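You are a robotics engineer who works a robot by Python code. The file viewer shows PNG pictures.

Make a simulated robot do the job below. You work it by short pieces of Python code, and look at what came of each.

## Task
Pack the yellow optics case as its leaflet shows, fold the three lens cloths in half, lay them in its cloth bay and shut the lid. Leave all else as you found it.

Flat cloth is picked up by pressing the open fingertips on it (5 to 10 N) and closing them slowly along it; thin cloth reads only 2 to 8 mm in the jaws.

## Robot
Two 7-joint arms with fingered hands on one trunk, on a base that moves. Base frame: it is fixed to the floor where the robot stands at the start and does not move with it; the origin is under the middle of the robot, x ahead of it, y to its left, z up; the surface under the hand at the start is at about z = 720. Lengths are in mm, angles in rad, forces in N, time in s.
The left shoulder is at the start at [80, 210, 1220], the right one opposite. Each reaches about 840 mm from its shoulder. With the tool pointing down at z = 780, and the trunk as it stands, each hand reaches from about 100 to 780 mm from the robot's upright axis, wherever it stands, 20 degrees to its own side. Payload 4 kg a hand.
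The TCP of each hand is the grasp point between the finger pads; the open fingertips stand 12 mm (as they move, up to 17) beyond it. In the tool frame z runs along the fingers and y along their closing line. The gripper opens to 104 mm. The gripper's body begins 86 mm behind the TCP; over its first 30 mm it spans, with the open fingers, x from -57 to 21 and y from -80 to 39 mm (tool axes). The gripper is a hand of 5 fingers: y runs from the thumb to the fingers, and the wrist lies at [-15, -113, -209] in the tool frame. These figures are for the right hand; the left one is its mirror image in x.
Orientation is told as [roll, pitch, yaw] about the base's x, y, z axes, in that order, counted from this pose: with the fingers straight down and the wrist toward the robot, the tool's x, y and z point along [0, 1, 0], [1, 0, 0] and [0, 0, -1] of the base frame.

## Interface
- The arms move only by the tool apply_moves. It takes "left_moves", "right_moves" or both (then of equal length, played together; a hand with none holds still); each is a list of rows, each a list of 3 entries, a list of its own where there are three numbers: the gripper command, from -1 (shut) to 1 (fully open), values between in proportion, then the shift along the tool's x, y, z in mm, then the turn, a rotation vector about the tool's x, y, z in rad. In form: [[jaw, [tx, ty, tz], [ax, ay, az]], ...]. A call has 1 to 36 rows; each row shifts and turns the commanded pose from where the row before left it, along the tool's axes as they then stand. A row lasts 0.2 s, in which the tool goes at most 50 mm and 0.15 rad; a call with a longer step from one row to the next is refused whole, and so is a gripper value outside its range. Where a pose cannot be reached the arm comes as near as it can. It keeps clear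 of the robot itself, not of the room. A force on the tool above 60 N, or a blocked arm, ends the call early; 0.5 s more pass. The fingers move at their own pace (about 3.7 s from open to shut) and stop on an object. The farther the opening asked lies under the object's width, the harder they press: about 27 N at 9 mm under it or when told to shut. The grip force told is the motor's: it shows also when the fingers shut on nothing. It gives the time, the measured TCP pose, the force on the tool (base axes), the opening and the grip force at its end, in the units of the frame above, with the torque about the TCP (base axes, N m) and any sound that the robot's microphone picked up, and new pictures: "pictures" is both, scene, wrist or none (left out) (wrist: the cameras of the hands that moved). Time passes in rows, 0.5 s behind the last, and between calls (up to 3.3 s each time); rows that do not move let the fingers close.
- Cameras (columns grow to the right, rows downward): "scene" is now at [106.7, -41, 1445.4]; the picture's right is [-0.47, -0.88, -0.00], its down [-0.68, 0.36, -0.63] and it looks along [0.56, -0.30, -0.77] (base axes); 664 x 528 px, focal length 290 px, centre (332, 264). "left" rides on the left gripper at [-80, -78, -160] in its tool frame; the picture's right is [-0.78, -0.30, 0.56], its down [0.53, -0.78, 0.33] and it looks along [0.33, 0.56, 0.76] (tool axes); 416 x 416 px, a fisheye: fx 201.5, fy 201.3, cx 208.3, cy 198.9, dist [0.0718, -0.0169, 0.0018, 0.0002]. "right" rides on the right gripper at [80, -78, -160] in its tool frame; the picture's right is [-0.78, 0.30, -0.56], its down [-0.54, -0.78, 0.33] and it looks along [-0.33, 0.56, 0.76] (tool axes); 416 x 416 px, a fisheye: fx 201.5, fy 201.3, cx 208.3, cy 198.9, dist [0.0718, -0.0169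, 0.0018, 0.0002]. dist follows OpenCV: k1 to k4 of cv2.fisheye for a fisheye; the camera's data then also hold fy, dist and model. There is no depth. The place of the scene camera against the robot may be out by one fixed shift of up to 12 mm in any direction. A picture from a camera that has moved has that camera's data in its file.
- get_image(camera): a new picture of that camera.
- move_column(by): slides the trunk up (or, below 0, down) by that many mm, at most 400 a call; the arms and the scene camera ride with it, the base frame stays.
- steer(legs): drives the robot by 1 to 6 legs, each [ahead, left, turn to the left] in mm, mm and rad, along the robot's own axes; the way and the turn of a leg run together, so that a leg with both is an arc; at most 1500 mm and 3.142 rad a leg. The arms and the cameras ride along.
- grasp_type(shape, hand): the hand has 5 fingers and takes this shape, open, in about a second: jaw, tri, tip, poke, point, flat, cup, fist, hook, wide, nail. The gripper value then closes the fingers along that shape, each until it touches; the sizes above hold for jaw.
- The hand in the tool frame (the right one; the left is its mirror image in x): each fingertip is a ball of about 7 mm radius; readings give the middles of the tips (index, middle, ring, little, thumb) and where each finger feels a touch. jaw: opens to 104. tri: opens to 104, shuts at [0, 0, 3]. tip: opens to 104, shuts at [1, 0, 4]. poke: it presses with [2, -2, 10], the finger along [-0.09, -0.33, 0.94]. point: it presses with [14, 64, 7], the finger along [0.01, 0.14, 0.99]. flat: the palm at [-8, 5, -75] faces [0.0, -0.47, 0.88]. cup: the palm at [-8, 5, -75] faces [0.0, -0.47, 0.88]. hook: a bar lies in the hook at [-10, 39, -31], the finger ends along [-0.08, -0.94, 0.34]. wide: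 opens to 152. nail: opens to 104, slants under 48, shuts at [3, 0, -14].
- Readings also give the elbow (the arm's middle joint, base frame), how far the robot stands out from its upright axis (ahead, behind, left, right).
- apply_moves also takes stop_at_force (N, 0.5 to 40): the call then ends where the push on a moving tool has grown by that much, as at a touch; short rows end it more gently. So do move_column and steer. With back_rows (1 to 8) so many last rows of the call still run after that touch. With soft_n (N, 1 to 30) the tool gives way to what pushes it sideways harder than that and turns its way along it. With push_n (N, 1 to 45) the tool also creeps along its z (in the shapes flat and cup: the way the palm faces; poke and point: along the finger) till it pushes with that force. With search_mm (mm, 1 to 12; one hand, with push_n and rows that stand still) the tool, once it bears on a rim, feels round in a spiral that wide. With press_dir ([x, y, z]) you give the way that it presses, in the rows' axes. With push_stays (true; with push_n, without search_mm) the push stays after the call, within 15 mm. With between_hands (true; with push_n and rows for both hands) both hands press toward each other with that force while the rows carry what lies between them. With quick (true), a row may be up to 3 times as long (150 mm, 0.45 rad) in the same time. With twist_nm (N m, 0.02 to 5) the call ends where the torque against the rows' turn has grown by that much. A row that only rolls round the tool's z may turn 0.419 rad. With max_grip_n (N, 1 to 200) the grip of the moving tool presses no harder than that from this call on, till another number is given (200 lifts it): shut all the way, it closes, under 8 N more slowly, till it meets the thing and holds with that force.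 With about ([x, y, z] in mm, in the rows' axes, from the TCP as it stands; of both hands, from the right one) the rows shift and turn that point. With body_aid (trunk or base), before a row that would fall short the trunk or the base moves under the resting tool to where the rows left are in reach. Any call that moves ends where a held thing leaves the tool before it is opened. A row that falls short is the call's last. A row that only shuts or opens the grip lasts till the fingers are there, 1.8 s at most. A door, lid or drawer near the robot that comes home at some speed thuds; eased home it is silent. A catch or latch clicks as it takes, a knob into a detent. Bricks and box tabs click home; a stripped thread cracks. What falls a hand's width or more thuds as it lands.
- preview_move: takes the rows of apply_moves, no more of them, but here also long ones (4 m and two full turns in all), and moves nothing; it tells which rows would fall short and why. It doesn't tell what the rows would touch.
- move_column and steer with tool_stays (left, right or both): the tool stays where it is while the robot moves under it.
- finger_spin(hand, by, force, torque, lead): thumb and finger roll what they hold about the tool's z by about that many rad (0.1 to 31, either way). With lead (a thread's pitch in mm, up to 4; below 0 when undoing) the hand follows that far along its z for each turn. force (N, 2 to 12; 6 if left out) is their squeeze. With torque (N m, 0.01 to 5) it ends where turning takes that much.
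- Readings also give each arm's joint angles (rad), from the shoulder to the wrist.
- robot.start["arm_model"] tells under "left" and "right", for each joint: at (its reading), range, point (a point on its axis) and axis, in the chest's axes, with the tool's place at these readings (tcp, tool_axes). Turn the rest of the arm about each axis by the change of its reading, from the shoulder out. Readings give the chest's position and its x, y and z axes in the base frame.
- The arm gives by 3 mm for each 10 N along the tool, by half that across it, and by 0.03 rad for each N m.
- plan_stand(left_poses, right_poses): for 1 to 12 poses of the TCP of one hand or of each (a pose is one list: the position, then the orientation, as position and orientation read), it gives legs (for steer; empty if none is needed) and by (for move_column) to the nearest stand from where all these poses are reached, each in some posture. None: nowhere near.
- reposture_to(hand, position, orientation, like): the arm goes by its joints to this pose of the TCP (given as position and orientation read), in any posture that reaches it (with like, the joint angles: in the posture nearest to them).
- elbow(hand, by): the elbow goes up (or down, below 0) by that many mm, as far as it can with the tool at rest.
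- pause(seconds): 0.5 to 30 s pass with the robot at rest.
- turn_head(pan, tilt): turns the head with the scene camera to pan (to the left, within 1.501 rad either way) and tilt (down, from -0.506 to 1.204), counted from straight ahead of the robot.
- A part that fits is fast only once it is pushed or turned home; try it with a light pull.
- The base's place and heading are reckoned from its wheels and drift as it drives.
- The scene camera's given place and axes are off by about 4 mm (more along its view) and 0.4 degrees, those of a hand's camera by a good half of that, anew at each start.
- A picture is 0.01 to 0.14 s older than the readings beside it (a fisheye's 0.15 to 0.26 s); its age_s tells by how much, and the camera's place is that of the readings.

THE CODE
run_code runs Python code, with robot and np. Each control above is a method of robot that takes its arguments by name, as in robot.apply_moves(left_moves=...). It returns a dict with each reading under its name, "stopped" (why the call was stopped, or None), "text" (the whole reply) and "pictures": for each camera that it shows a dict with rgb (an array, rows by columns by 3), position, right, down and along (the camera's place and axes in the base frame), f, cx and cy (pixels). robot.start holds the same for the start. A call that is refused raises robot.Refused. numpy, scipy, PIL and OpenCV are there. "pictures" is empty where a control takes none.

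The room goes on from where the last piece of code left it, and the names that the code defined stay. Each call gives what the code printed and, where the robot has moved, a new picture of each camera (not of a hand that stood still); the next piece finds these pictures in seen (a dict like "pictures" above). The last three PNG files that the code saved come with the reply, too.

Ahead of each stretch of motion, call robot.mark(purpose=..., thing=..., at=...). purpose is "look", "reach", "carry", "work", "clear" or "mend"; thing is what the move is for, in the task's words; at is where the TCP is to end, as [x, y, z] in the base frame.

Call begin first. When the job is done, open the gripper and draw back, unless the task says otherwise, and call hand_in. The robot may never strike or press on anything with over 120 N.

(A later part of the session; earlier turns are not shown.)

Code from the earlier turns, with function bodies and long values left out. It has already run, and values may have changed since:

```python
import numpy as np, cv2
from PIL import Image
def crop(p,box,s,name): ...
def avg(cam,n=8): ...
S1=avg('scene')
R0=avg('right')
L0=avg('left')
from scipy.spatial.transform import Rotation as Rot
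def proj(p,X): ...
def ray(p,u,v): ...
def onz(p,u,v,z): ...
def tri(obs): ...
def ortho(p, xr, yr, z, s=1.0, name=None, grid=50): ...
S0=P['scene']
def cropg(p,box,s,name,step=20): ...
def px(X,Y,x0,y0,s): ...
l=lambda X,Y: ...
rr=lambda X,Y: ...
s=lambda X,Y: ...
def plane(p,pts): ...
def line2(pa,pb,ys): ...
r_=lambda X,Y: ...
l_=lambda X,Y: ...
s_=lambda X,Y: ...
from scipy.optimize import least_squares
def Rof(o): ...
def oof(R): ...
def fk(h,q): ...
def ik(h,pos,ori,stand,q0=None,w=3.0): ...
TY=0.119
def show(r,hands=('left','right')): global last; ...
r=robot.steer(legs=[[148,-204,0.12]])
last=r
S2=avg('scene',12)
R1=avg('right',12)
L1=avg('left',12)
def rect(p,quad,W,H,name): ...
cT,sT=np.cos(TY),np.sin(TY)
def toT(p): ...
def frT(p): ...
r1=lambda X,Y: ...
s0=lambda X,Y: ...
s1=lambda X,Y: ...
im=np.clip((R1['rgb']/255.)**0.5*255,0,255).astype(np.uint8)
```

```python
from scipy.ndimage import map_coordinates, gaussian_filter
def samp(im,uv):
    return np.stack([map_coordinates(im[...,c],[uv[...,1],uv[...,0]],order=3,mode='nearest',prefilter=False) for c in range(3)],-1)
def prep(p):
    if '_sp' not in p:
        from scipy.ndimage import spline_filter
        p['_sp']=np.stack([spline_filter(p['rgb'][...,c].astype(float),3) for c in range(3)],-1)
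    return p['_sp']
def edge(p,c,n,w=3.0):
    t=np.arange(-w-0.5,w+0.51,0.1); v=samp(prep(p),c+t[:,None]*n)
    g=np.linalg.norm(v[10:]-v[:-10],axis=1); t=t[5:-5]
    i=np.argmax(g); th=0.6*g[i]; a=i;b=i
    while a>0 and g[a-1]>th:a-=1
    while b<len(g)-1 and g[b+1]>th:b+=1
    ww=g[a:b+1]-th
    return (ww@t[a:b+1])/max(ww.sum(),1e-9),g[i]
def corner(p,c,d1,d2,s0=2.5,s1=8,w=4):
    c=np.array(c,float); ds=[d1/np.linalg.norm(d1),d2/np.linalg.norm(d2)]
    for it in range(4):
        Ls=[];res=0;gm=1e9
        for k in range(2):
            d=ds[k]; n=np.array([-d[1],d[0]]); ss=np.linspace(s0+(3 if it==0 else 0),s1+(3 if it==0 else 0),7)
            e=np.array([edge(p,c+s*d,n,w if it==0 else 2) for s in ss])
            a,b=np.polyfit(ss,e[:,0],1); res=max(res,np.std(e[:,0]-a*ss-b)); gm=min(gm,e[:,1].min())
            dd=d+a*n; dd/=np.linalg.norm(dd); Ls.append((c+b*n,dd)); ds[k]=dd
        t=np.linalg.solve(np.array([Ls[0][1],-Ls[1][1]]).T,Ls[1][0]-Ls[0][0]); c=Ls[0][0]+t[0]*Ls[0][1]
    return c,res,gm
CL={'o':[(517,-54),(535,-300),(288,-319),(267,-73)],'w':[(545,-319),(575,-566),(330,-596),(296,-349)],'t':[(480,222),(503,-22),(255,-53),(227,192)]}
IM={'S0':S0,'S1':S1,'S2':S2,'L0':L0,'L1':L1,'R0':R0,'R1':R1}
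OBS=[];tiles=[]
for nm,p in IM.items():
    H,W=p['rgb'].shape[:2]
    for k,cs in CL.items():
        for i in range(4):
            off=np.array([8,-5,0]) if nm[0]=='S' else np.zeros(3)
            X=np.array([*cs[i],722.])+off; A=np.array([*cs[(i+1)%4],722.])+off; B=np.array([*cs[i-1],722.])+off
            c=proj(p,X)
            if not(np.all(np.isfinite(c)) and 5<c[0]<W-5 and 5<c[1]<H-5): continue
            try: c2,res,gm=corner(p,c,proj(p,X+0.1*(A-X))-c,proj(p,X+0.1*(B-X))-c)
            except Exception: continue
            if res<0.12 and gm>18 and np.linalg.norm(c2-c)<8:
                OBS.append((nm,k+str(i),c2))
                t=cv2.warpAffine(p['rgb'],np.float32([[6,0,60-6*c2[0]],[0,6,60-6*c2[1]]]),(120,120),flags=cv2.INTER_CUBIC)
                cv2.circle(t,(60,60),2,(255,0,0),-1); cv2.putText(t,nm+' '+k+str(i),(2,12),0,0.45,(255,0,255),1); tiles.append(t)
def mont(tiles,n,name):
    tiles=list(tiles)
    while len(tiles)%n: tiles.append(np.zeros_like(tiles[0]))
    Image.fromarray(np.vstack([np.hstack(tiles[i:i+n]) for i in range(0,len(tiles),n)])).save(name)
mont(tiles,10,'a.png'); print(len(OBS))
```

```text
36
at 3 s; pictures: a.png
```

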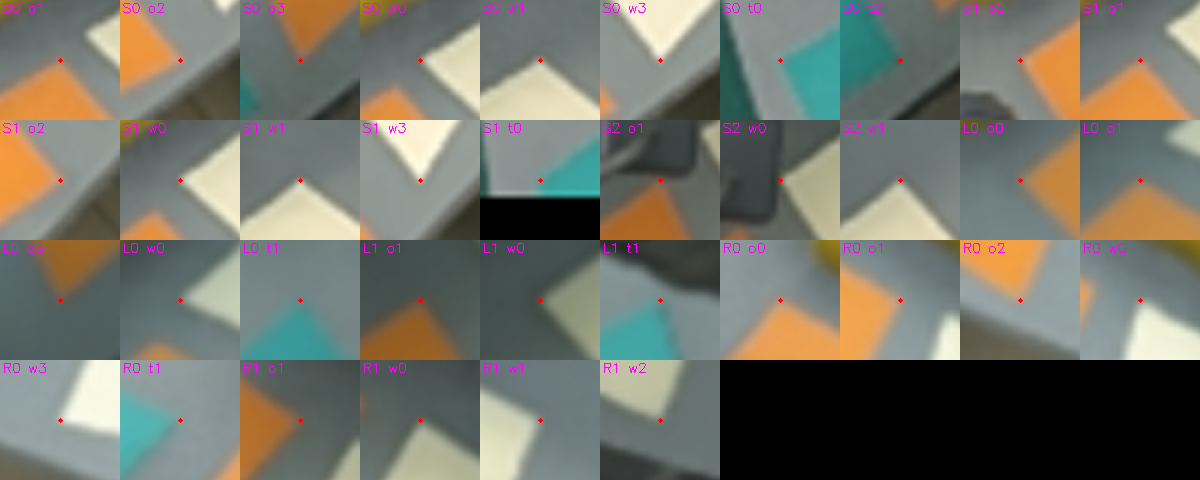

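```python
OBS=[o for o in OBS if (o[0],o[1]) not in [('R0','t1'),('S1','t0')]]
STAND={k:(0 if k in('S0','S1','L0','R0') else 1) for k in IM}
PTS={k+str(i):np.array([*cs[i],722.]) for k,cs in CL.items() for i in range(4)}
CAL={'S':np.zeros(6),'L':np.zeros(6),'R':np.zeros(6)}; ST={0:np.zeros(3),1:np.zeros(3)}; NZ={}; ZT=721.; REF=1
def cor(p,c,st=np.zeros(3),nz=np.zeros(6)):
    q={k:v for k,v in p.items()}
    M=np.array([p['right'],p['down'],p['along']]).T
    U,_,V=np.linalg.svd(M); M=U@V
    c=c+nz
    pos=p['position']+M@c[:3]; M=M@Rot.from_rotvec(c[3:]).as_matrix()
    Rz=Rot.from_euler('z',st[2]).as_matrix(); o=np.array([450,-300,0.])
    q['position']=Rz@(pos-o)+o+np.array([st[0],st[1],0]); M=Rz@M
    q['right'],q['down'],q['along']=M.T
    return q
def C(nm): return cor(IM[nm],CAL[nm[0]],ST[STAND[nm]],NZ.get(nm,np.zeros(6)))
ZPRI=[721.,3.]; EXTRA=[]
def BA(verbose=True,sig=0.3):
    global ZT
    ims=sorted({o[0] for o in OBS}); pn=sorted({o[1] for o in OBS}); sts=[k for k in ST if k!=REF]
    x0=np.r_[CAL['S'],CAL['L'],CAL['R'],np.concatenate([ST[k] for k in sts]),ZT,np.concatenate([NZ.get(i,np.zeros(6)) for i in ims]),np.concatenate([PTS[k] for k in pn])]
    by={i:([pn.index(o[1]) for o in OBS if o[0]==i],np.array([o[2] for o in OBS if o[0]==i]),np.array([(o[3] if len(o)>3 else sig) for o in OBS if o[0]==i])) for i in ims}
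    flat=[j for j,k in enumerate(pn) if k[0] in 'owt' and len(k)==2]
    def un(x):
        c={'S':x[:6],'L':x[6:12],'R':x[12:18]}; a=18; st={REF:np.zeros(3)}
        for k in sts: st[k]=x[a:a+3]; a+=3
        z=x[a]; a+=1; nz={i:x[a+6*j:a+6*j+6] for j,i in enumerate(ims)}; a+=6*len(ims)
        return c,st,z,nz,x[a:].reshape(-1,3)
    def f(x):
        c,st,z,nz,X=un(x); r=[]
        for i in ims: r.append(((proj(cor(IM[i],c[i[0]],st[STAND[i]],nz[i]),X[by[i][0]])-by[i][1])/by[i][2][:,None]).ravel())
        r+= [c['S']/[7,7,8,.007,.007,.007],c['L']/[2,2,2.5,.005,.005,.005],c['R']/[2,2,2.5,.005,.005,.005],[(z-ZPRI[0])/ZPRI[1]],(X[flat,2]-z)/0.4]
        r+=[st[k]/[6,6,.01] for k in sts]+[nz[i]/[.5,.5,.5,.0015,.0015,.0015] for i in ims]
        r.append(((X-np.array([PTS[k] for k in pn]))/300).ravel())
        for e in EXTRA: r.append(e(c,dict(zip(pn,X)),z))
        return np.concatenate(r)
    s=least_squares(f,x0,loss='soft_l1',f_scale=2,x_scale='jac',max_nfev=30)
    c,st,ZT,nz,X=un(s.x); CAL.update(c); ST.update(st); NZ.update(nz); PTS.update(dict(zip(pn,X)))
    if verbose:
        for k in c: print(k,c[k][:3],np.degrees(c[k][3:]))
        print('stand',st,'ZT',ZT)
        for i in ims:
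            e=proj(C(i),X[by[i][0]])-by[i][1]; j=np.argmax(np.abs(e).max(1)); print(i,'n',len(e),'rms %.2f'%np.sqrt((e**2).mean()),'worst',pn[by[i][0][j]],e[j],'nz',nz[i][:3],nz[i][3:]*1000)
def add(name,obs,sig=0.5):
    PTS[name]=tri([(C(n),u,v) for n,u,v in obs])[0] if len(obs)>1 else PTS[name]
    for n,u,v in obs: OBS.append((n,name,np.array([u,v]),sig))
a=lambda n,X,Y,x0,y0,s:(n,)+px(X,Y,x0,y0,s)
add('redT',[a('R1',850,670,130,230,7),a('S0',888,466,380,175,8),a('S1',900,467,360,255,8)],0.6)
add('g1',[a('R1',605,459,130,230,7),a('S0',623,531,380,175,8),a('S1',656,543,360,255,8)])
add('g2',[a('R1',596,527,130,230,7),a('S0',668,558,380,175,8),a('S1',705,568,360,255,8)])
add('divF',[a('L0',858,248,0,0,3),a('R0',451,312,0,0,3),a('S0',523,707,180,100,4),a('R1',147,328,0,0,3),a('L1',912,675,150,120,8)],0.7)
add('hMM',[a('L0',684,295,0,0,3),a('R0',397,214,0,0,3),a('S0',356,689,180,100,4),a('R1',144,211,0,0,3)])
add('lidTR',[a('R0',875,265,0,0,3),a('R1',758,245,0,0,3)],0.8)
add('lidTL',[a('L0',369,163,0,0,3),a('S0',94,458,180,100,4),('L1',71,138)],1.0)
add('leafBR',[a('R0',1155,457,0,0,3),a('S0',1137,58,180,100,4),a('R1',1192,557,0,0,3),('S2',462,260)],0.8)
BA()
for k,v in PTS.items(): print(k,v,toT(v))
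print('wall floor',toT(onz(C('R1'),*px(560,385,0,260,4),0)),toT(onz(C('R1'),*px(503,560,0,260,4),0)),toT(onz(C('R0'),*px(730,745,0,150,4),0)),toT(onz(C('R0'),*px(715,840,0,150,4),0)))
print('table edge',toT(onz(C('R1'),*px(793,993,130,230,7),ZT-1)),toT(onz(C('R1'),*px(953,280,130,230,7),ZT-1)),toT(onz(C('S0'),*px(255,42,380,175,8),ZT-1)))
```

```text
S [-0.13  3.71  5.61] [-0.21 -0.04 -0.21]
L [-0.96  0.43  2.51] [-0.21 -0.13  0.03]
R [ 1.71  1.09 -1.47] [0.09 0.43 0.2 ]
stand {1: array([0., 0., 0.]), 0: array([0.87, 2.39, 0.01])} ZT 721.7613409949329
L0 n 8 rms 0.39 worst lidTL [-1.25  0.66] nz [-0.12  0.24  0.08] [-0.66 -0.38  0.18]
L1 n 5 rms 0.38 worst divF [-0.29 -0.96] nz [ 0.07 -0.21  0.01] [ 0.34  0.18 -0.13]
R0 n 9 rms 0.26 worst leafBR [ 0.64 -0.15] nz [ 0.16 -0.04 -0.2 ] [0.46 0.81 0.45]
R1 n 11 rms 0.22 worst divF [-0.73 -0.05] nz [-0.06  0.11  0.14] [-0.32 -0.24 -0.14]
S0 n 15 rms 0.24 worst lidTL [0.98 0.22] nz [ 0.04 -0.04  0.09] [ 0.46  0.04 -0.35]
S1 n 9 rms 0.06 worst redT [-0.11 -0.01] nz [ 0.06 -0.12  0.07] [ 1.03  0.47 -0.19]
S2 n 4 rms 0.16 worst leafBR [-0.17  0.32] nz [-0.1   0.19 -0.14] [-1.88 -0.55  0.37]
o0 [518.89 -51.33 721.75] [ 509.13 -112.57  721.75]
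o1 [ 542.   -299.49  721.71] [ 502.61 -361.72  721.71]
o2 [ 290.38 -321.1   721.77] [ 250.2  -353.31  721.77]
o3 [266.36 -73.24 721.74] [ 255.78 -104.34  721.74]
w0 [ 550.43 -318.35  721.92] [ 508.74 -381.45  721.92]
w1 [ 584.65 -565.42  721.74] [ 513.39 -630.83  721.74]
w2 [ 334.15 -596.73  721.76] [ 260.94 -632.18  721.76]
w3 [ 299.55 -350.77  721.76] [ 255.79 -383.85  721.76]
t0 [474.6  224.68 721.76] [497.92 166.75 721.76]
t1 [508.11 -21.3  721.73] [501.98 -81.47 721.73]
t2 [259.12 -52.72 721.76] [251.03 -83.11 721.76]
t3 [227. 192. 722.] [248.19 163.69 722.  ]
redT [ 468.96 -815.39  765.39] [ 368.84 -865.3   765.39]
g1 [ 491.21 -694.62  765.6 ] [ 405.27 -748.02  765.6 ]
g2 [ 472.92 -702.11  763.67] [ 386.23 -753.29  763.67]
divF [ 574.99 -215.6   773.22] [ 545.33 -282.34  773.22]
hMM [ 646.59 -114.63  769.91] [ 628.41 -190.58  769.91]
lidTR [ 803.51 -479.54  962.38] [ 740.9  -571.54  962.38]
lidTL [732.86 -13.21 962.71] [ 726.11 -100.13  962.71]
leafBR [ 644.95 -711.08 1097.42] [ 555.97 -782.62 1097.42]
wall floor [  69.63 -947.62    0.  ] [-200.81 -959.27    0.  ] [   0.18 -941.72    0.  ] [-144.31 -953.66    0.  ]
table edge [ 253.54 -925.45  720.76] [ 532.22 -922.43  720.76] [ 770.56 -911.91  720.76]
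at 3 s; pictures: none, as the robot has not moved
```

```python
robot.mark(purpose="look", thing="optics case and parts", at=last['right_position'])
r=robot.turn_head(pan=-0.25,tilt=0.95)
robot.mark(purpose="reach", thing="silver optics part", at=[650,-780,757])
r=robot.grasp_type(shape='tri',hand='right')
show(r); print(r['right_fingertips'])
S3=avg('scene'); R2=avg('right')
cropg(R2,(130,120,330,320),5,'a.png',20)
```

```text
t 5.2 stopped: None
  left [ 528.2 -179.6  858.4] [-0.002, 0.002, 0.121] F [0.0, 1.0, 0.7] w 103.7 gf 0.2 elb [238.0, 17.0, 920.0]
  right [ 487.6 -535.9  941.9] [0.002, 0.002, 0.12] F [-0.9, -0.9, -0.1] w 102.2 gf 0.1 elb [283.0, -398.0, 919.0]
[[8.2, 58.4, 3.1], [-8.9, 58.8, 4.0], [-25.8, -7.4, -50.9], [-37.2, -9.5, -56.5], [-0.4, -60.7, 2.1]]
at 5 s; pictures: scene, a.png
```

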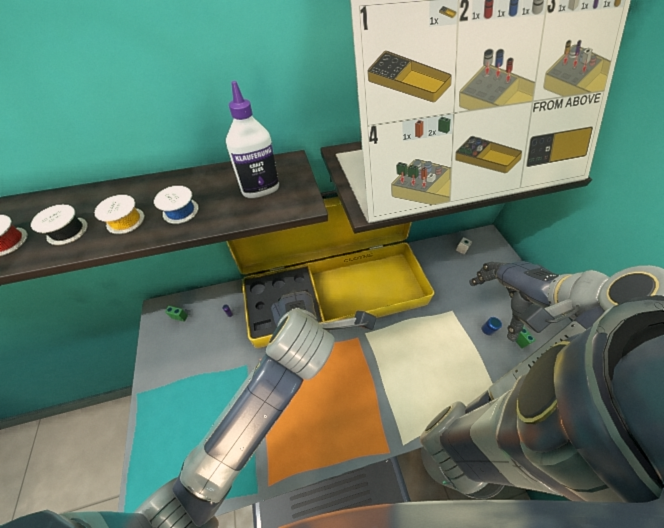

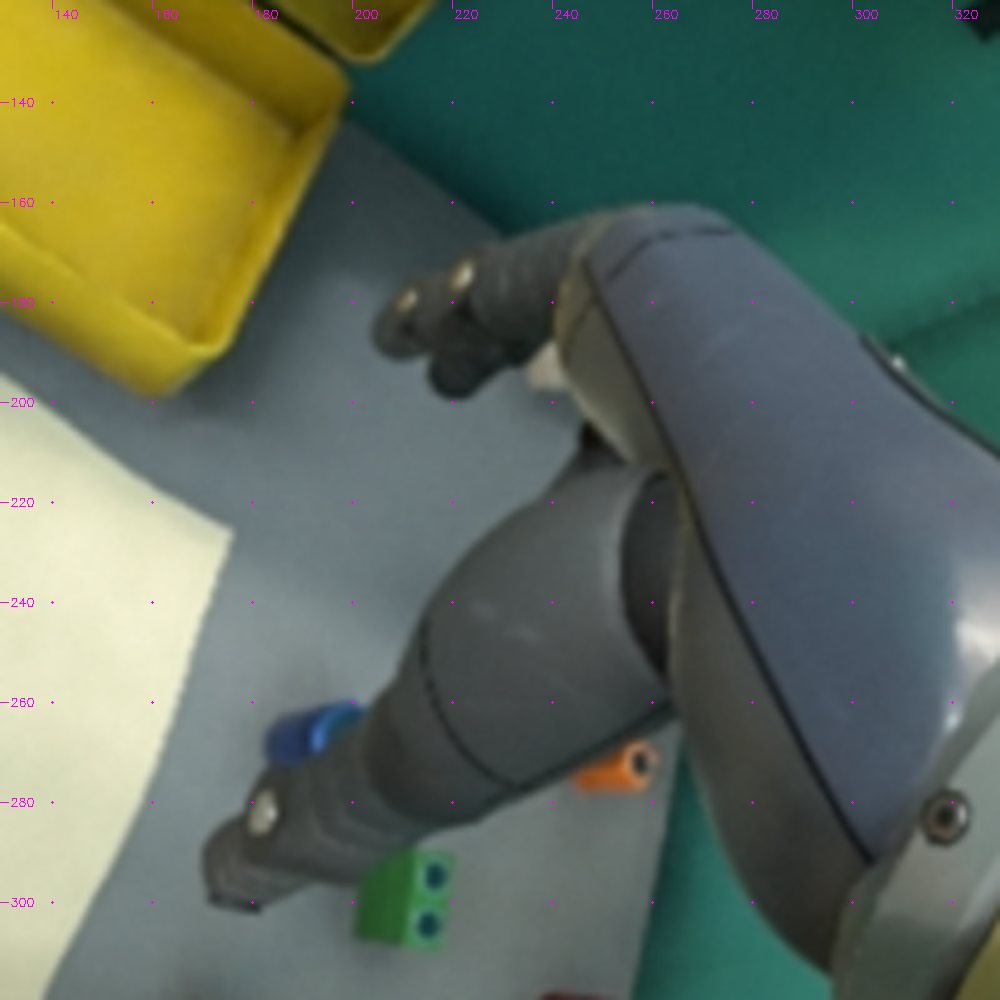

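```python
print(R1['position'],R2['position'],S2['position'])
from scipy.spatial.transform import Slerp
from scipy.ndimage import gaussian_filter1d
JAW={'left':1.0,'right':1.0}
def jw(w): return float(np.clip(w/52.-1,-1,1))
def pose(h): return np.array(last[h+'_position'],float),np.array(last[h+'_orientation'],float)
def dense(h,wps,blend=25,start=None):
    p0,o0=pose(h) if start is None else start
    Ps=[np.array(p0,float)];Rs=[Rof(o0)];Js=[JAW[h]]
    for w in wps:
        Ps.append(np.array(w[0],float)); Rs.append(Rof(w[1]) if w[1] is not None else Rs[-1]); Js.append(w[2] if len(w)>2 and w[2] is not None else Js[-1])
    Ps=np.array(Ps); RR=Rot.from_matrix(np.array(Rs))
    L=[max(np.linalg.norm(Ps[i+1]-Ps[i]),330*(RR[i].inv()*RR[i+1]).magnitude(),1e-3) for i in range(len(wps))]
    s=np.r_[0,np.cumsum(L)]; n=max(int(s[-1]),20); ss=np.linspace(0,s[-1],n+1)
    rv=(RR*RR[0].inv()).as_rotvec()
    D=np.stack([np.interp(ss,s,c) for c in np.c_[Ps,rv].T],1)
    if blend and len(wps)>1:
        sg=blend/2/(s[-1]/n); k=min(n,int(4*sg)+1)
        E=np.vstack([2*D[0]-D[k:0:-1],D,2*D[-1]-D[-2:-k-2:-1]]); D=gaussian_filter1d(E,sg,axis=0,mode='nearest',truncate=3.9)[k:-k]
        D[0]=np.r_[Ps[0],rv[0]]; D[-1]=np.r_[Ps[-1],rv[-1]]
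    return ss,D,np.interp(ss,s,Js),Rs[0]
def prof(n,ramp=2.5):
    t=np.arange(n)+0.5; v=np.minimum(1,np.minimum(t,n-t)/ramp+0.08); c=np.r_[0,np.cumsum(v)]; return c/c[-1]
def nrows(L,v):
    n=1
    while np.diff(prof(n)).max()*L>v: n+=1
    return n
def mkrows(d,n):
    ss,D,J,R0_=d; u=prof(n)*ss[-1]
    X=np.stack([np.interp(u,ss,c) for c in D.T],1); j=np.interp(u,ss,J); rows=[]
    Rs=[Rot.from_rotvec(x[3:]).as_matrix()@R0_ for x in X]
    for i in range(n):
        rows.append([float(np.clip(j[i+1],-1,1)),(Rs[i].T@(X[i+1,:3]-X[i,:3])).tolist(),Rot.from_matrix(Rs[i].T@Rs[i+1]).as_rotvec().tolist()])
    return rows
def plan(left=None,right=None,v=42,blend=25,hold=0,nmin=1):
    ds={h:dense(h,w,blend) for h,w in (('left',left),('right',right)) if w}
    n=max(nmin,max(nrows(d[0][-1],v) for d in ds.values()))
    out={}
    for h,d in ds.items():
        rows=mkrows(d,n); rows+=[[rows[-1][0],[0,0,0],[0,0,0]]]*hold; out[h+'_moves']=rows
    return out
def run(mv,quiet=False,**kw):
    r=robot.apply_moves(**mv,**kw)
    for k,v in mv.items(): JAW[k[:-6]]=v[-1][0]
    show(r,[k[:-6] for k in mv])
    extra=[l for l in r['text'].split('\n') if not l.startswith(('left_','right_','time','trunk tr','robot x','stands','chest','head'))]
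    if extra: print('  >>',extra)
    return r
def go(left=None,right=None,v=42,blend=25,hold=0,nmin=1,**kw): return run(plan(left,right,v,blend,hold,nmin),**kw)
def pv(**kw): print(robot.preview_move(**plan(**kw))['text'])
def snap(cam,n=8):
    k=cam[0].upper(); i=1+max(int(x[1:]) for x in IM if x[0]==k); nm=k+str(i)
    IM[nm]=avg(cam,n); STAND[nm]=REF; return nm
IM['S3']=S3; IM['R2']=R2; STAND['S3']=STAND['R2']=1
def cloth_obs(nm,keys='owt',name=None):
    p=C(nm); H,W=p['rgb'].shape[:2]; tiles=[]
    for k in keys:
        for i in range(4):
            X=PTS[k+str(i)];A=PTS[k+str((i+1)%4)];B=PTS[k+str((i-1)%4)]; c=proj(p,X)
            if not(np.all(np.isfinite(c)) and 9<c[0]<W-9 and 9<c[1]<H-9): continue
            if nm[0]!='S' and np.hypot(c[0]-208,c[1]-199)>232: continue
            try: c2,res,gm=corner(IM[nm],c,proj(p,X+0.1*(A-X))-c,proj(p,X+0.1*(B-X))-c,w=3)
            except Exception: continue
            if res<0.15 and gm>12 and np.linalg.norm(c2-c)<2.5:
                OBS.append((nm,k+str(i),c2)); tiles.append((k+str(i),(c2-c).round(1).tolist()))
    print(nm,tiles)
cloth_obs('S3'); cloth_obs('R2')
cropg(S3,(440,220,560,360),8,'a.png',10)
cropg(S3,(150,250,330,360),7,'b.png',10)
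```

```text
[ 398.5 -462.9 1102.9] [ 401. -465. 1102.] [ 284.8 -230.4 1470.2]
S3 [('o1', [1.3, -0.5]), ('o2', [1.3, -0.6]), ('o3', [0.9, -0.2]), ('w0', [1.2, -0.3]), ('w1', [1.2, -0.3]), ('w3', [1.5, -0.4]), ('t0', [1.2, 0.0]), ('t1', [1.3, -0.5]), ('t2', [1.3, -0.6])]
R2 [('o1', [1.7, 0.1]), ('w0', [1.5, -0.0]), ('w1', [0.8, -0.3]), ('w2', [1.8, -1.0])]
at 5 s; pictures: a.png, b.png
```

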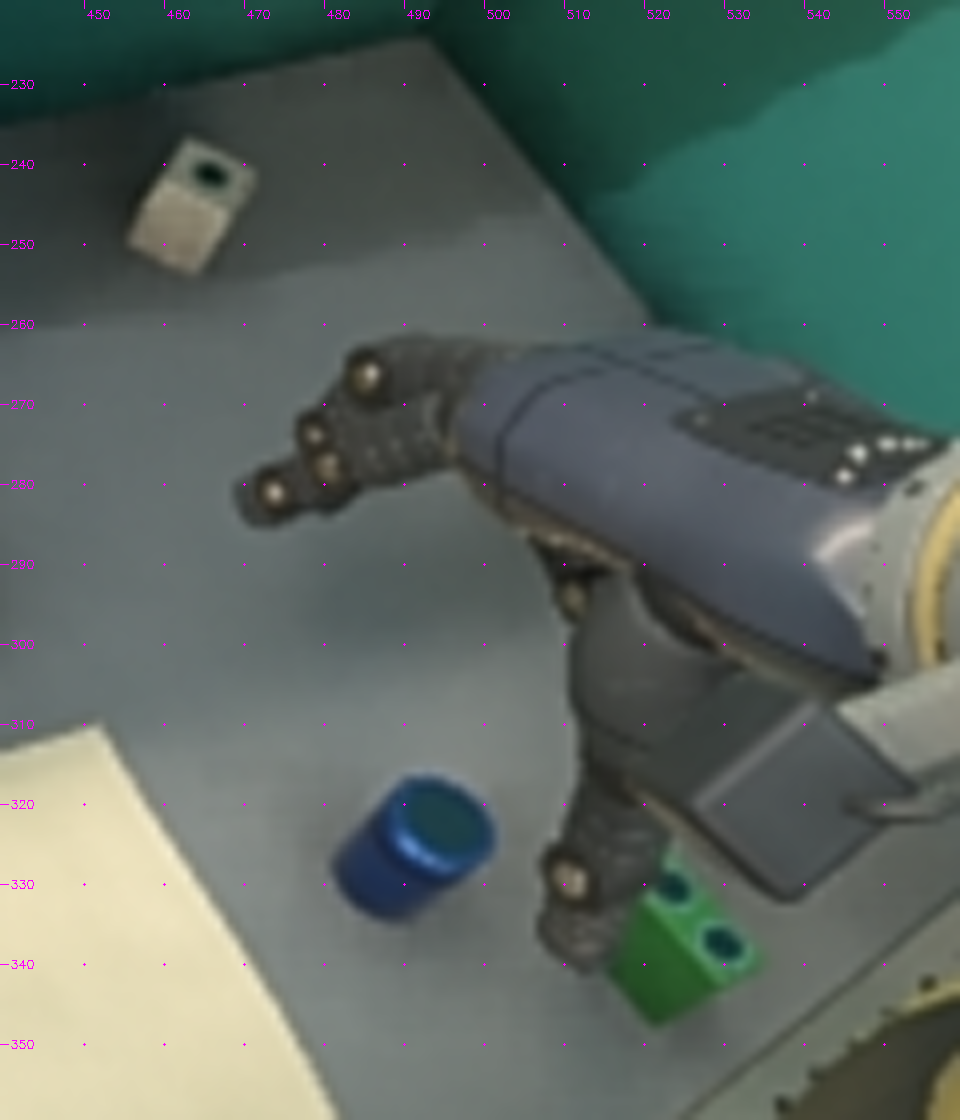

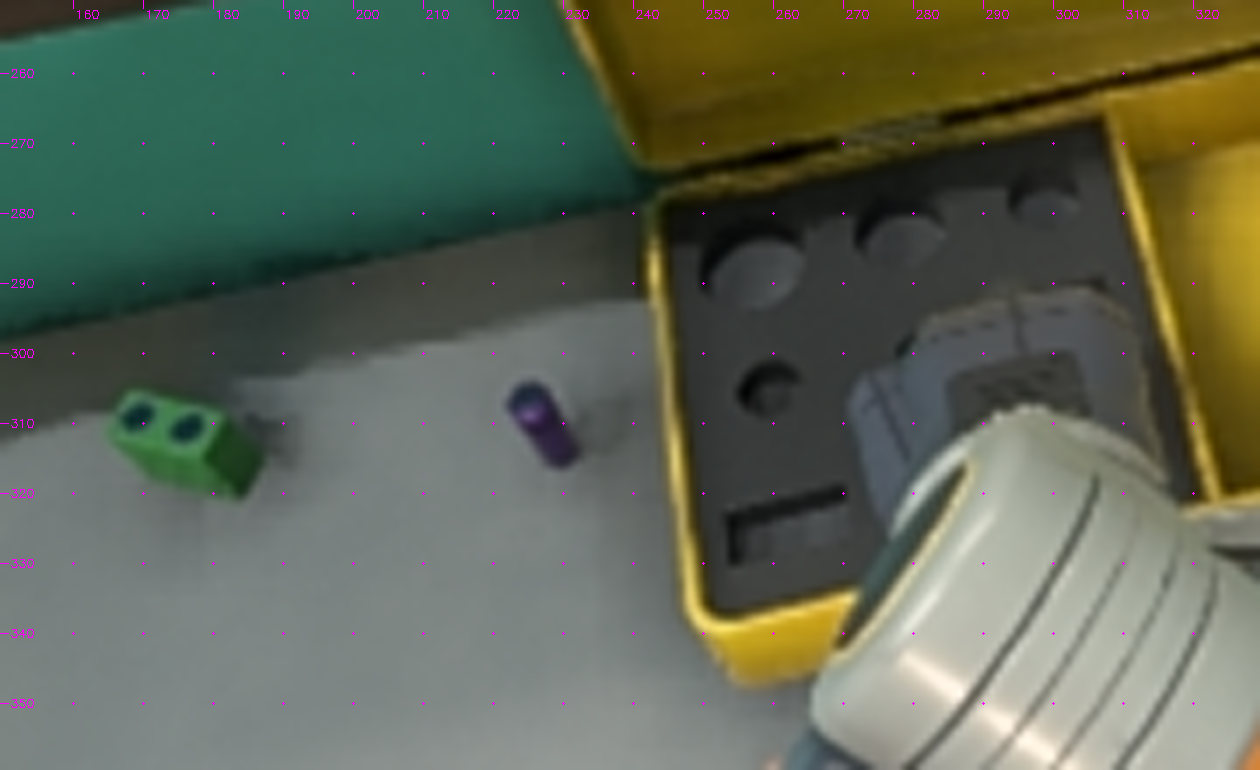

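```python
for k in ('S2','R1','L1'): STAND[k]=2
ST[2]=np.array([2.,-2,0])
add('blueT',[a('S3',442,824,440,220,8),a('S0',458,534,380,175,8),a('S1',497,552,360,255,8)],0.6)
for n,X,Y in (('g1',672,888),('g2',722,943)): OBS.append(('S3',n,np.array(px(X,Y,440,220,8)),0.5))
add('whiteT',[a('S3',209,174,440,220,8),a('S0',143,157,380,175,8),a('S1',154,188,360,255,8)],0.5)
add('purT',[a('S3',527,396,150,250,7),a('L0',533,422,0,0,3),a('R0',276,140,0,0,3),a('S0',161,766,180,100,4)],0.6)
BA()
for k in ('blueT','whiteT','purT','redT','g1','g2','hMM'): print(k,PTS[k])
print(onz(C('S3'),*px(385,872,440,220,8),721),[onz(C('S3'),*px(442,824,440,220,8),z) for z in (765,770)])
pv(left=[((575,170,835),(0,0,-0.15),1)],right=[((517,-634,812),(0,0,-0.15),jw(56))])
```

```text
S [0.04 5.15 6.04] [-0.07 -0.05 -0.3 ]
L [-0.75 -0.06  2.23] [-0.21 -0.06 -0.01]
R [ 2.64  0.97 -1.66] [0.05 0.47 0.12]
stand {1: array([0., 0., 0.]), 0: array([2.23, 0.48, 0.01]), 2: array([ 1.8 , -2.25,  0.  ])} ZT 721.578830177555
L0 n 9 rms 0.38 worst lidTL [-1.23  0.74] nz [-0.11  0.21  0.1 ] [-0.65 -0.28  0.14]
L1 n 5 rms 0.37 worst divF [-0.29 -0.95] nz [ 0.07 -0.22 -0.02] [ 0.32  0.18 -0.15]
R0 n 10 rms 0.25 worst divF [-0.66  0.47] nz [ 0.18 -0.12 -0.09] [0.53 0.98 0.54]
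R1 n 11 rms 0.22 worst divF [-0.75 -0.06] nz [-0.12  0.11  0.3 ] [-0.05 -0.3  -0.24]
R2 n 4 rms 0.11 worst w1 [0.23 0.01] nz [ 0.08  0.07 -0.27] [-0.39 -0.06 -0.11]
S0 n 18 rms 0.24 worst lidTL [1.07 0.03] nz [ 0.08 -0.03 -0.04] [ 0.37  0.48 -0.64]
S1 n 11 rms 0.07 worst g1 [ 0.16 -0.03] nz [ 0.08 -0.13  0.02] [ 0.89  0.62 -0.14]
S2 n 4 rms 0.14 worst leafBR [-0.05  0.24] nz [-0.1   0.21 -0.18] [-2.31 -0.38  0.51]
S3 n 14 rms 0.12 worst purT [0.13 0.41] nz [-0.06 -0.01  0.22] [ 0.57 -0.76  0.04]
blueT [ 522.04 -637.58  767.04]
whiteT [ 786.77 -674.26  758.68]
purT [650.6   26.21 764.43]
redT [ 472.02 -819.9   765.11]
g1 [ 494.14 -699.03  764.94]
g2 [ 476.08 -706.76  762.75]
hMM [ 648.5  -117.36  769.63]
[ 525.06 -642.19  721.  ] [array([ 522.51, -639.27,  765.  ]), array([ 520.67, -635.99,  770.  ])]
every row is in reach
left fingertips at the last pose, as now bent (base frame): [[630.0, 156.0, 832.0], [634.0, 173.0, 831.0], [637.0, 189.0, 835.0], [637.0, 205.0, 854.0], [515.0, 180.0, 833.0]]
right fingertips at the last pose, as now bent (base frame): [[574.0, -634.0, 810.0], [573.0, -651.0, 809.0], [504.0, -658.0, 863.0], [501.0, -669.0, 870.0], [456.0, -625.0, 811.0]]
at 5 s; pictures: scene
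```

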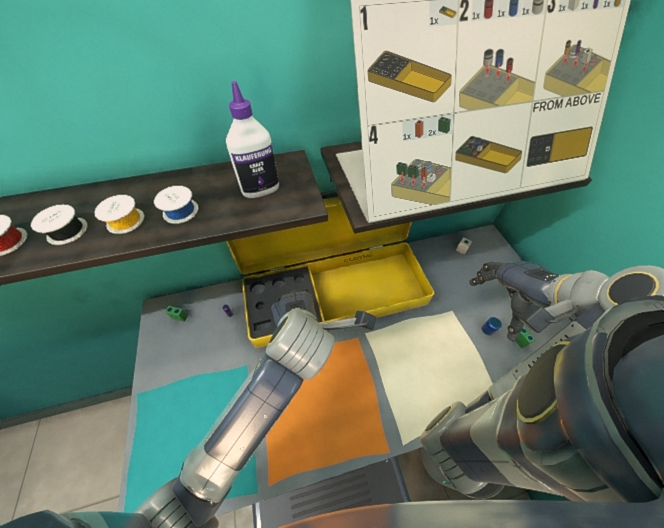

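```python
def arm(h,r=None):
    r=r or last; A=np.array(r['chest axes']).T; c=np.array(r['chest position'])
    p,R,pts,ax=fk(h,r[h+'_joint angles']); return pts@A.T+c,ax@A.T,A@p+c
def circ(c,a,r,n=48):
    a=np.asarray(a,float);a=a/np.linalg.norm(a); e=np.cross(a,[0.3,0.5,0.81]); e/=np.linalg.norm(e); f=np.cross(a,e); t=np.linspace(0,2*np.pi,n+1)
    return np.asarray(c)+r*(np.cos(t)[:,None]*e+np.sin(t)[:,None]*f)
def over(p,box,s,curves,name,gam=1.0,gain=1.0):
    if isinstance(p,str): p=C(p)
    im=np.clip((p['rgb']/255.*gain)**gam*255,0,255).astype(np.uint8)
    box=[max(0,int(box[0])),max(0,int(box[1])),min(im.shape[1],int(box[2])),min(im.shape[0],int(box[3]))]
    c=cropg(im,box,s,None,20)
    for cv in curves:
        uv=(proj(p,np.atleast_2d(cv))-box[:2]+0.5)*s-0.5
        if not np.all(np.isfinite(uv)): continue
        if len(uv)==1: cv2.circle(c,tuple(int(round(x)) for x in uv[0]),2,(255,0,0),-1)
        else: cv2.polylines(c,[(uv*16).astype(np.int32)],False,(255,60,60),1,cv2.LINE_AA,4)
    if name: Image.fromarray(c).save(name)
    return c
cs=[]
for h in ('left','right'):
    pts,ax,t=arm(h); print(h,pts[5],ax[5],t)
    cs+=[circ(pts[5]+s*ax[5],ax[5],45) for s in (-40,40)]+[pts[5]]
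over('S3',(220,280,400,420),6,cs,'a.png')
over('S3',(500,220,664,360),6,cs,'b.png')
```

```text
left [ 412.82 -177.4  1068.3 ] [-0.5  -0.74 -0.44] [ 527.13 -179.12  858.94]
right [ 375.95 -563.84 1152.21] [-0.47 -0.78 -0.42] [ 486.59 -535.28  942.93]
at 5 s; pictures: a.png, b.png
```

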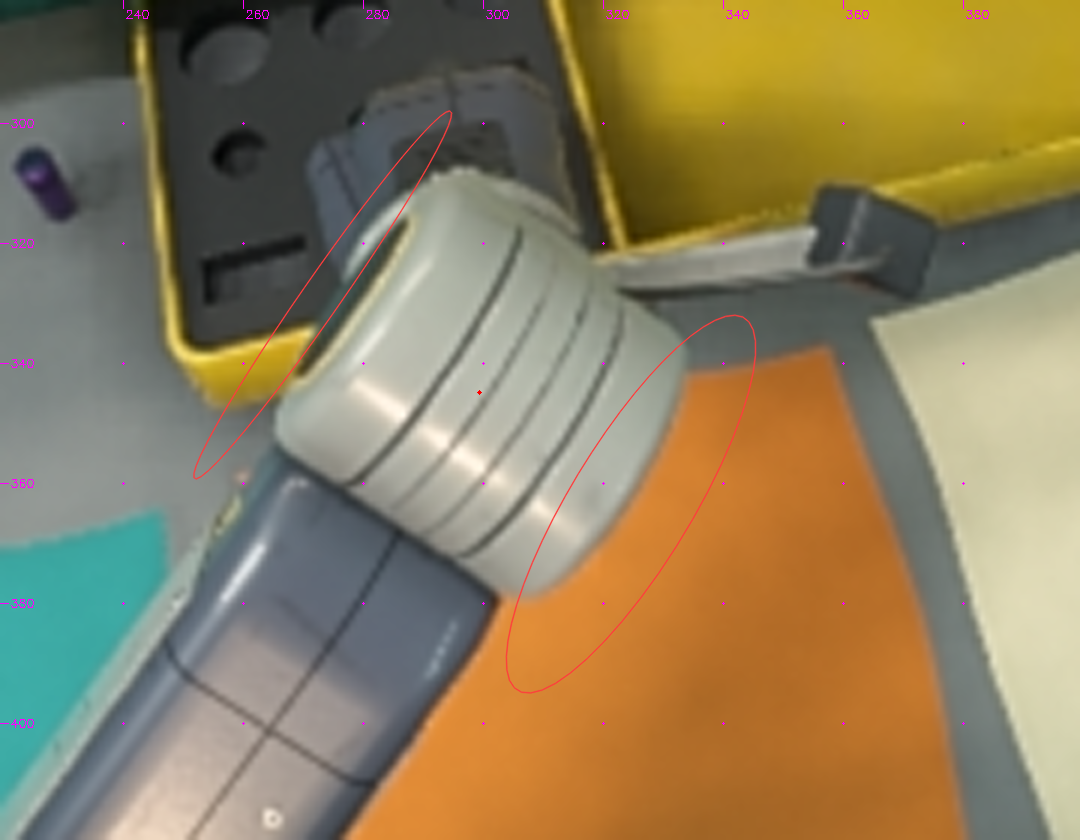

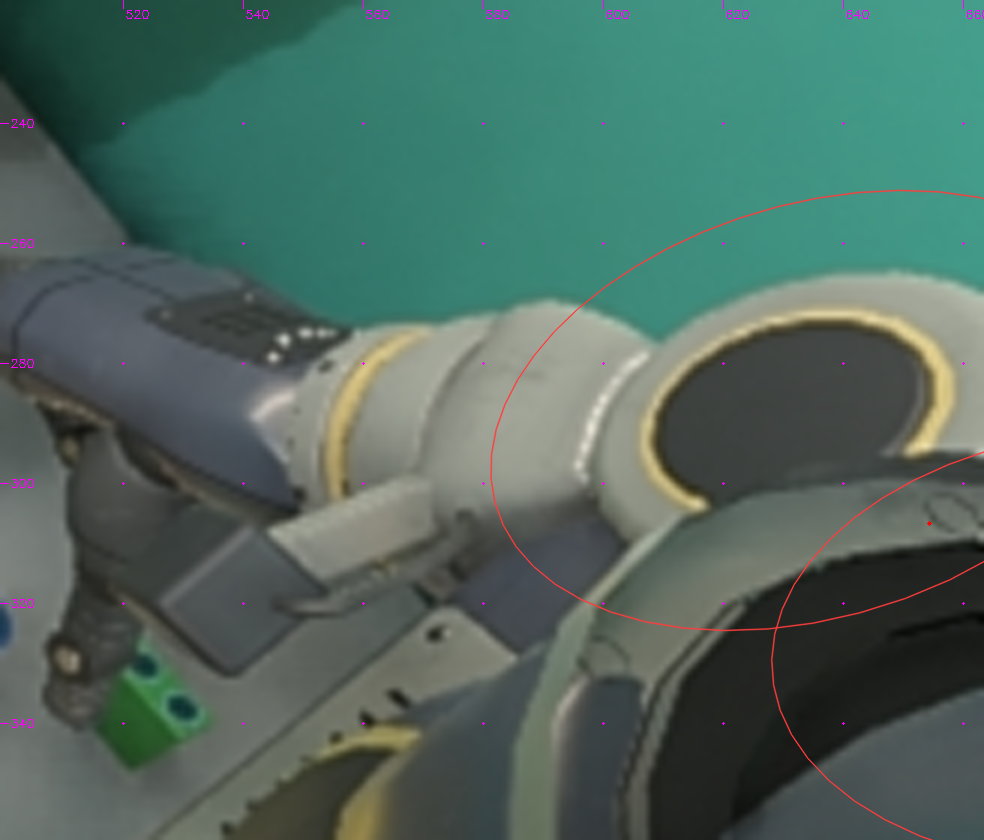

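```python
robot.mark(purpose="reach", thing="blue optics part", at=[522,-638,761])
r=go(left=[((575,170,835),(0,0,-0.15),1)],right=[((522,-638,805),(0,-0.08,-0.15),jw(56))])
print(r['right_fingertips'],r['chest position'],r['robot x, y, heading'])
n=[snap(c) for c in ('scene','right','left')]; print(n)
for k in n: cloth_obs(k)
cropg(IM[n[1]],(100,120,330,330),5,'a.png',20)
cropg(IM[n[0]],(230,250,350,360),10,'b.png',10)
```

```text
t 8.5 stopped: None
  left [573.9 170.4 835.2] [-0.004, -0.002, -0.152] F [-0.3, 0.7, 0.8] w 103.7 gf 0.0 elb [258.0, 20.0, 921.0]
  right [ 520.6 -637.4  805.5] [0.002, -0.079, -0.148] F [0.5, -0.3, -1.2] w 55.6 gf 0.0 elb [262.0, -375.0, 920.0]
  >> ["left joints allow a turn about the tool's z of: [3.142, -4.014]", "right joints allow a turn about the tool's z of: [2.443, -3.142]"]
[[7.9, 34.9, 4.5], [-9.5, 35.7, 3.8], [-25.0, -7.2, -54.7], [-37.3, -8.6, -61.9], [0.5, -36.6, 2.3]] [167.9, -194.4, 1219.5] [168.1, -196.2, 0.121]
['S4', 'R3', 'L2']
S4 [('o0', [0.1, 0.2]), ('o1', [0.3, 0.1]), ('o2', [0.4, 0.1]), ('o3', [0.3, 0.1]), ('w0', [0.1, 0.1]), ('w1', [0.3, 0.1]), ('w3', [0.4, 0.5]), ('t0', [0.2, 0.3]), ('t1', [0.6, 0.1]), ('t2', [0.5, 0.1])]
R3 [('w1', [-0.2, 0.9]), ('w2', [0.2, 0.6])]
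L2 [('o0', [-0.1, -1.3]), ('t0', [-1.5, -0.4]), ('t1', [-1.5, -1.3])]
at 9 s; pictures: scene, right, left, a.png, b.png
```

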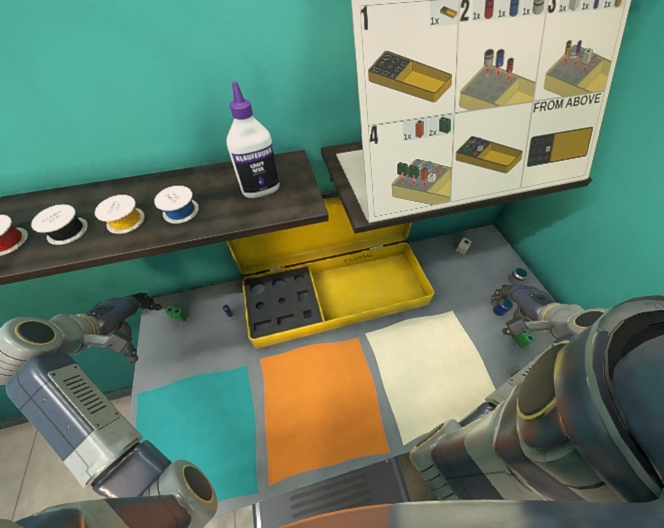

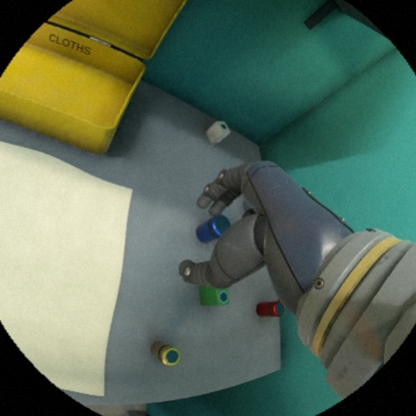

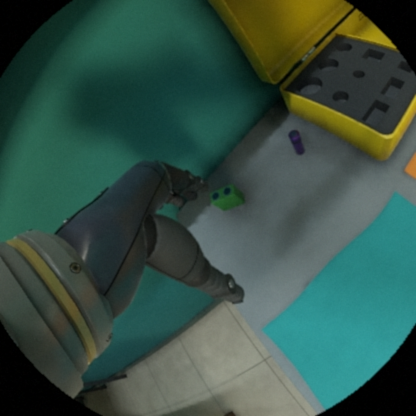

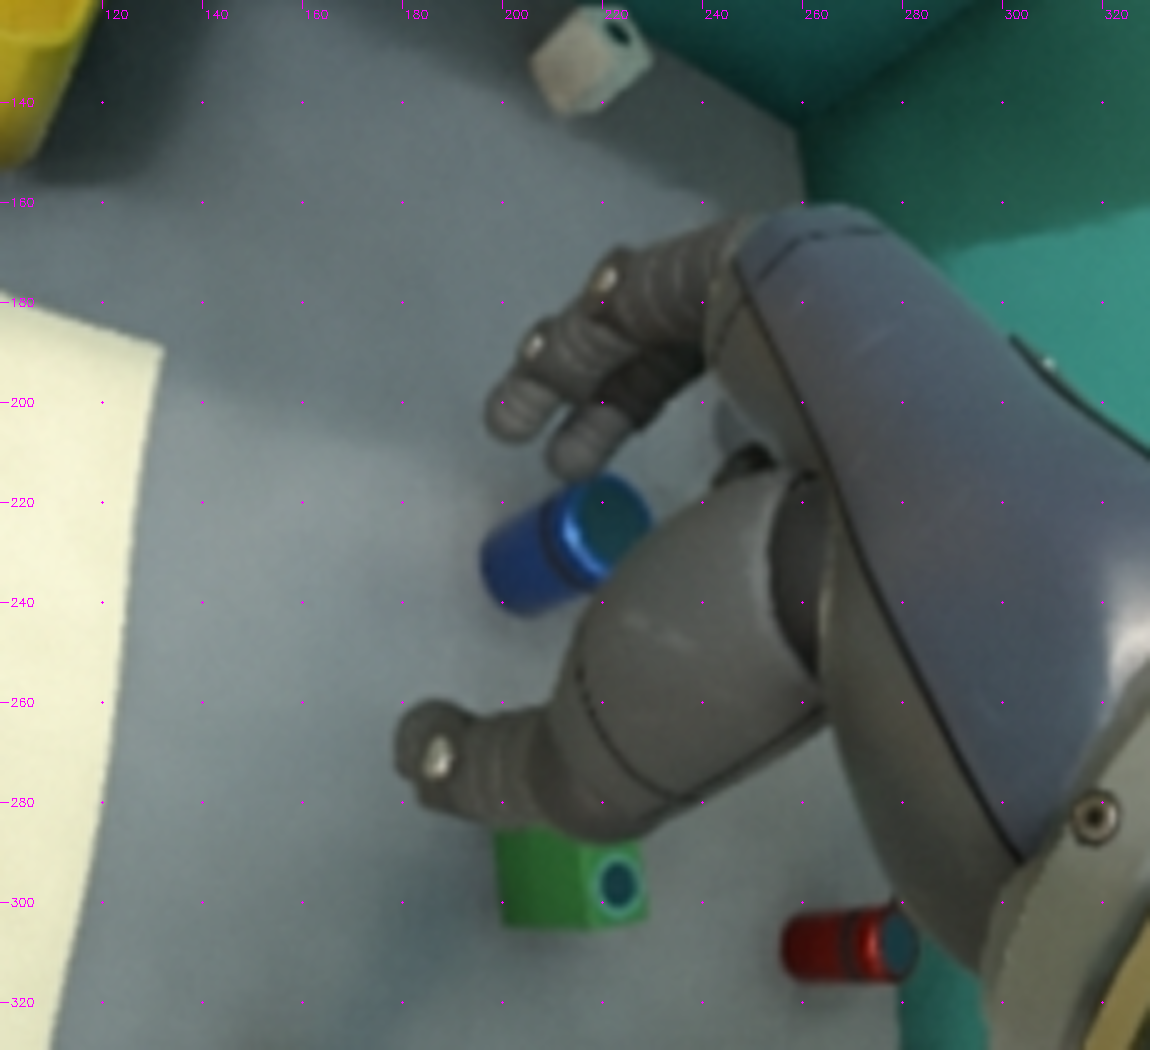

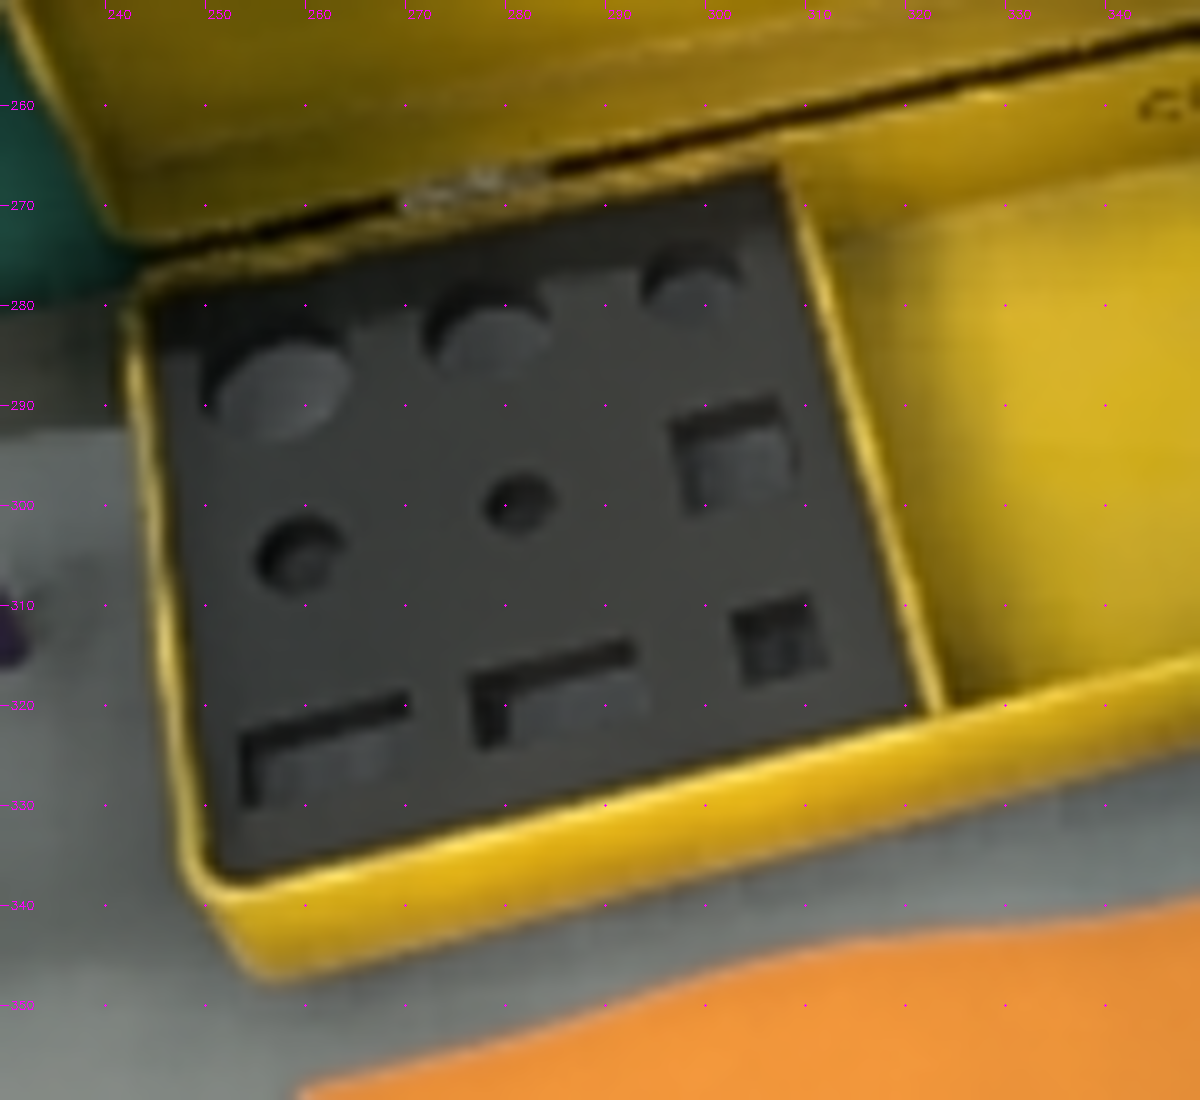

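```python
def camtool(p,r,h):
    R=Rof(r[h+'_orientation']); return R.T@(p['position']-np.array(r[h+'_position'])),R.T@np.array([p['right'],p['down'],p['along']]).T
for p,r_0 in ((IM['R3'],last),(R0,robot.start)):
    t,M=camtool(p,r_0,'right'); print(t,(M*1000).round().tolist())
def blob(nm,u,v,rad,dark=True,chan=None):
    im=IM[nm]['rgb'].astype(float); g=im.mean(2) if chan is None else im@np.array(chan,float)
    c=np.array([u,v],float)
    for it in range(4):
        yy,xx=np.mgrid[-rad:rad+.01:0.25,-rad:rad+.01:0.25]; m=np.hypot(xx,yy)<=rad
        val=map_coordinates(g,[c[1]+yy,c[0]+xx],order=1); val=-val if dark else val
        hi=val[m].max(); lo=np.median(val[m&(np.hypot(xx,yy)>rad-0.6)]); w=np.clip(val-(0.6*lo+0.4*hi),0,0.3*(hi-lo))*m
        c=c+[(w*xx).sum()/w.sum(),(w*yy).sum()/w.sum()]
    return c
def ob(nm,k,uv,sig=0.4): OBS.append((nm,k,np.array(uv,float),sig))
ob('R3','g2',blob('R3',223,296,6.5)); ob('R3','whiteT',blob('R3',223,126,3.5)); ob('R3','blueT',px(614,516,100,120,5),0.7)
ob('S4','hMM',px(520,503,230,250,10)); ob('S4','divF',px(938,708,230,250,10),0.7)
ob('S4','whiteT',blob('S4',465,240.7,3)); ob('S4','purT',px(527,396,150,250,7),0.6)
cropg(IM['L2'],(200,20,416,220),6,'a.png',20)
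cropg(IM['R3'],(140,280,300,380),7,'b.png',20)
```

```text
[  81.19  -77.94 -159.69] [[-777.0, -534.0, -334.0], [296.0, -777.0, 555.0], [-556.0, 332.0, 762.0]]
[  80.72  -77.82 -159.98] [[-776.0, -535.0, -333.0], [297.0, -777.0, 556.0], [-556.0, 333.0, 762.0]]
at 9 s; pictures: a.png, b.png
```

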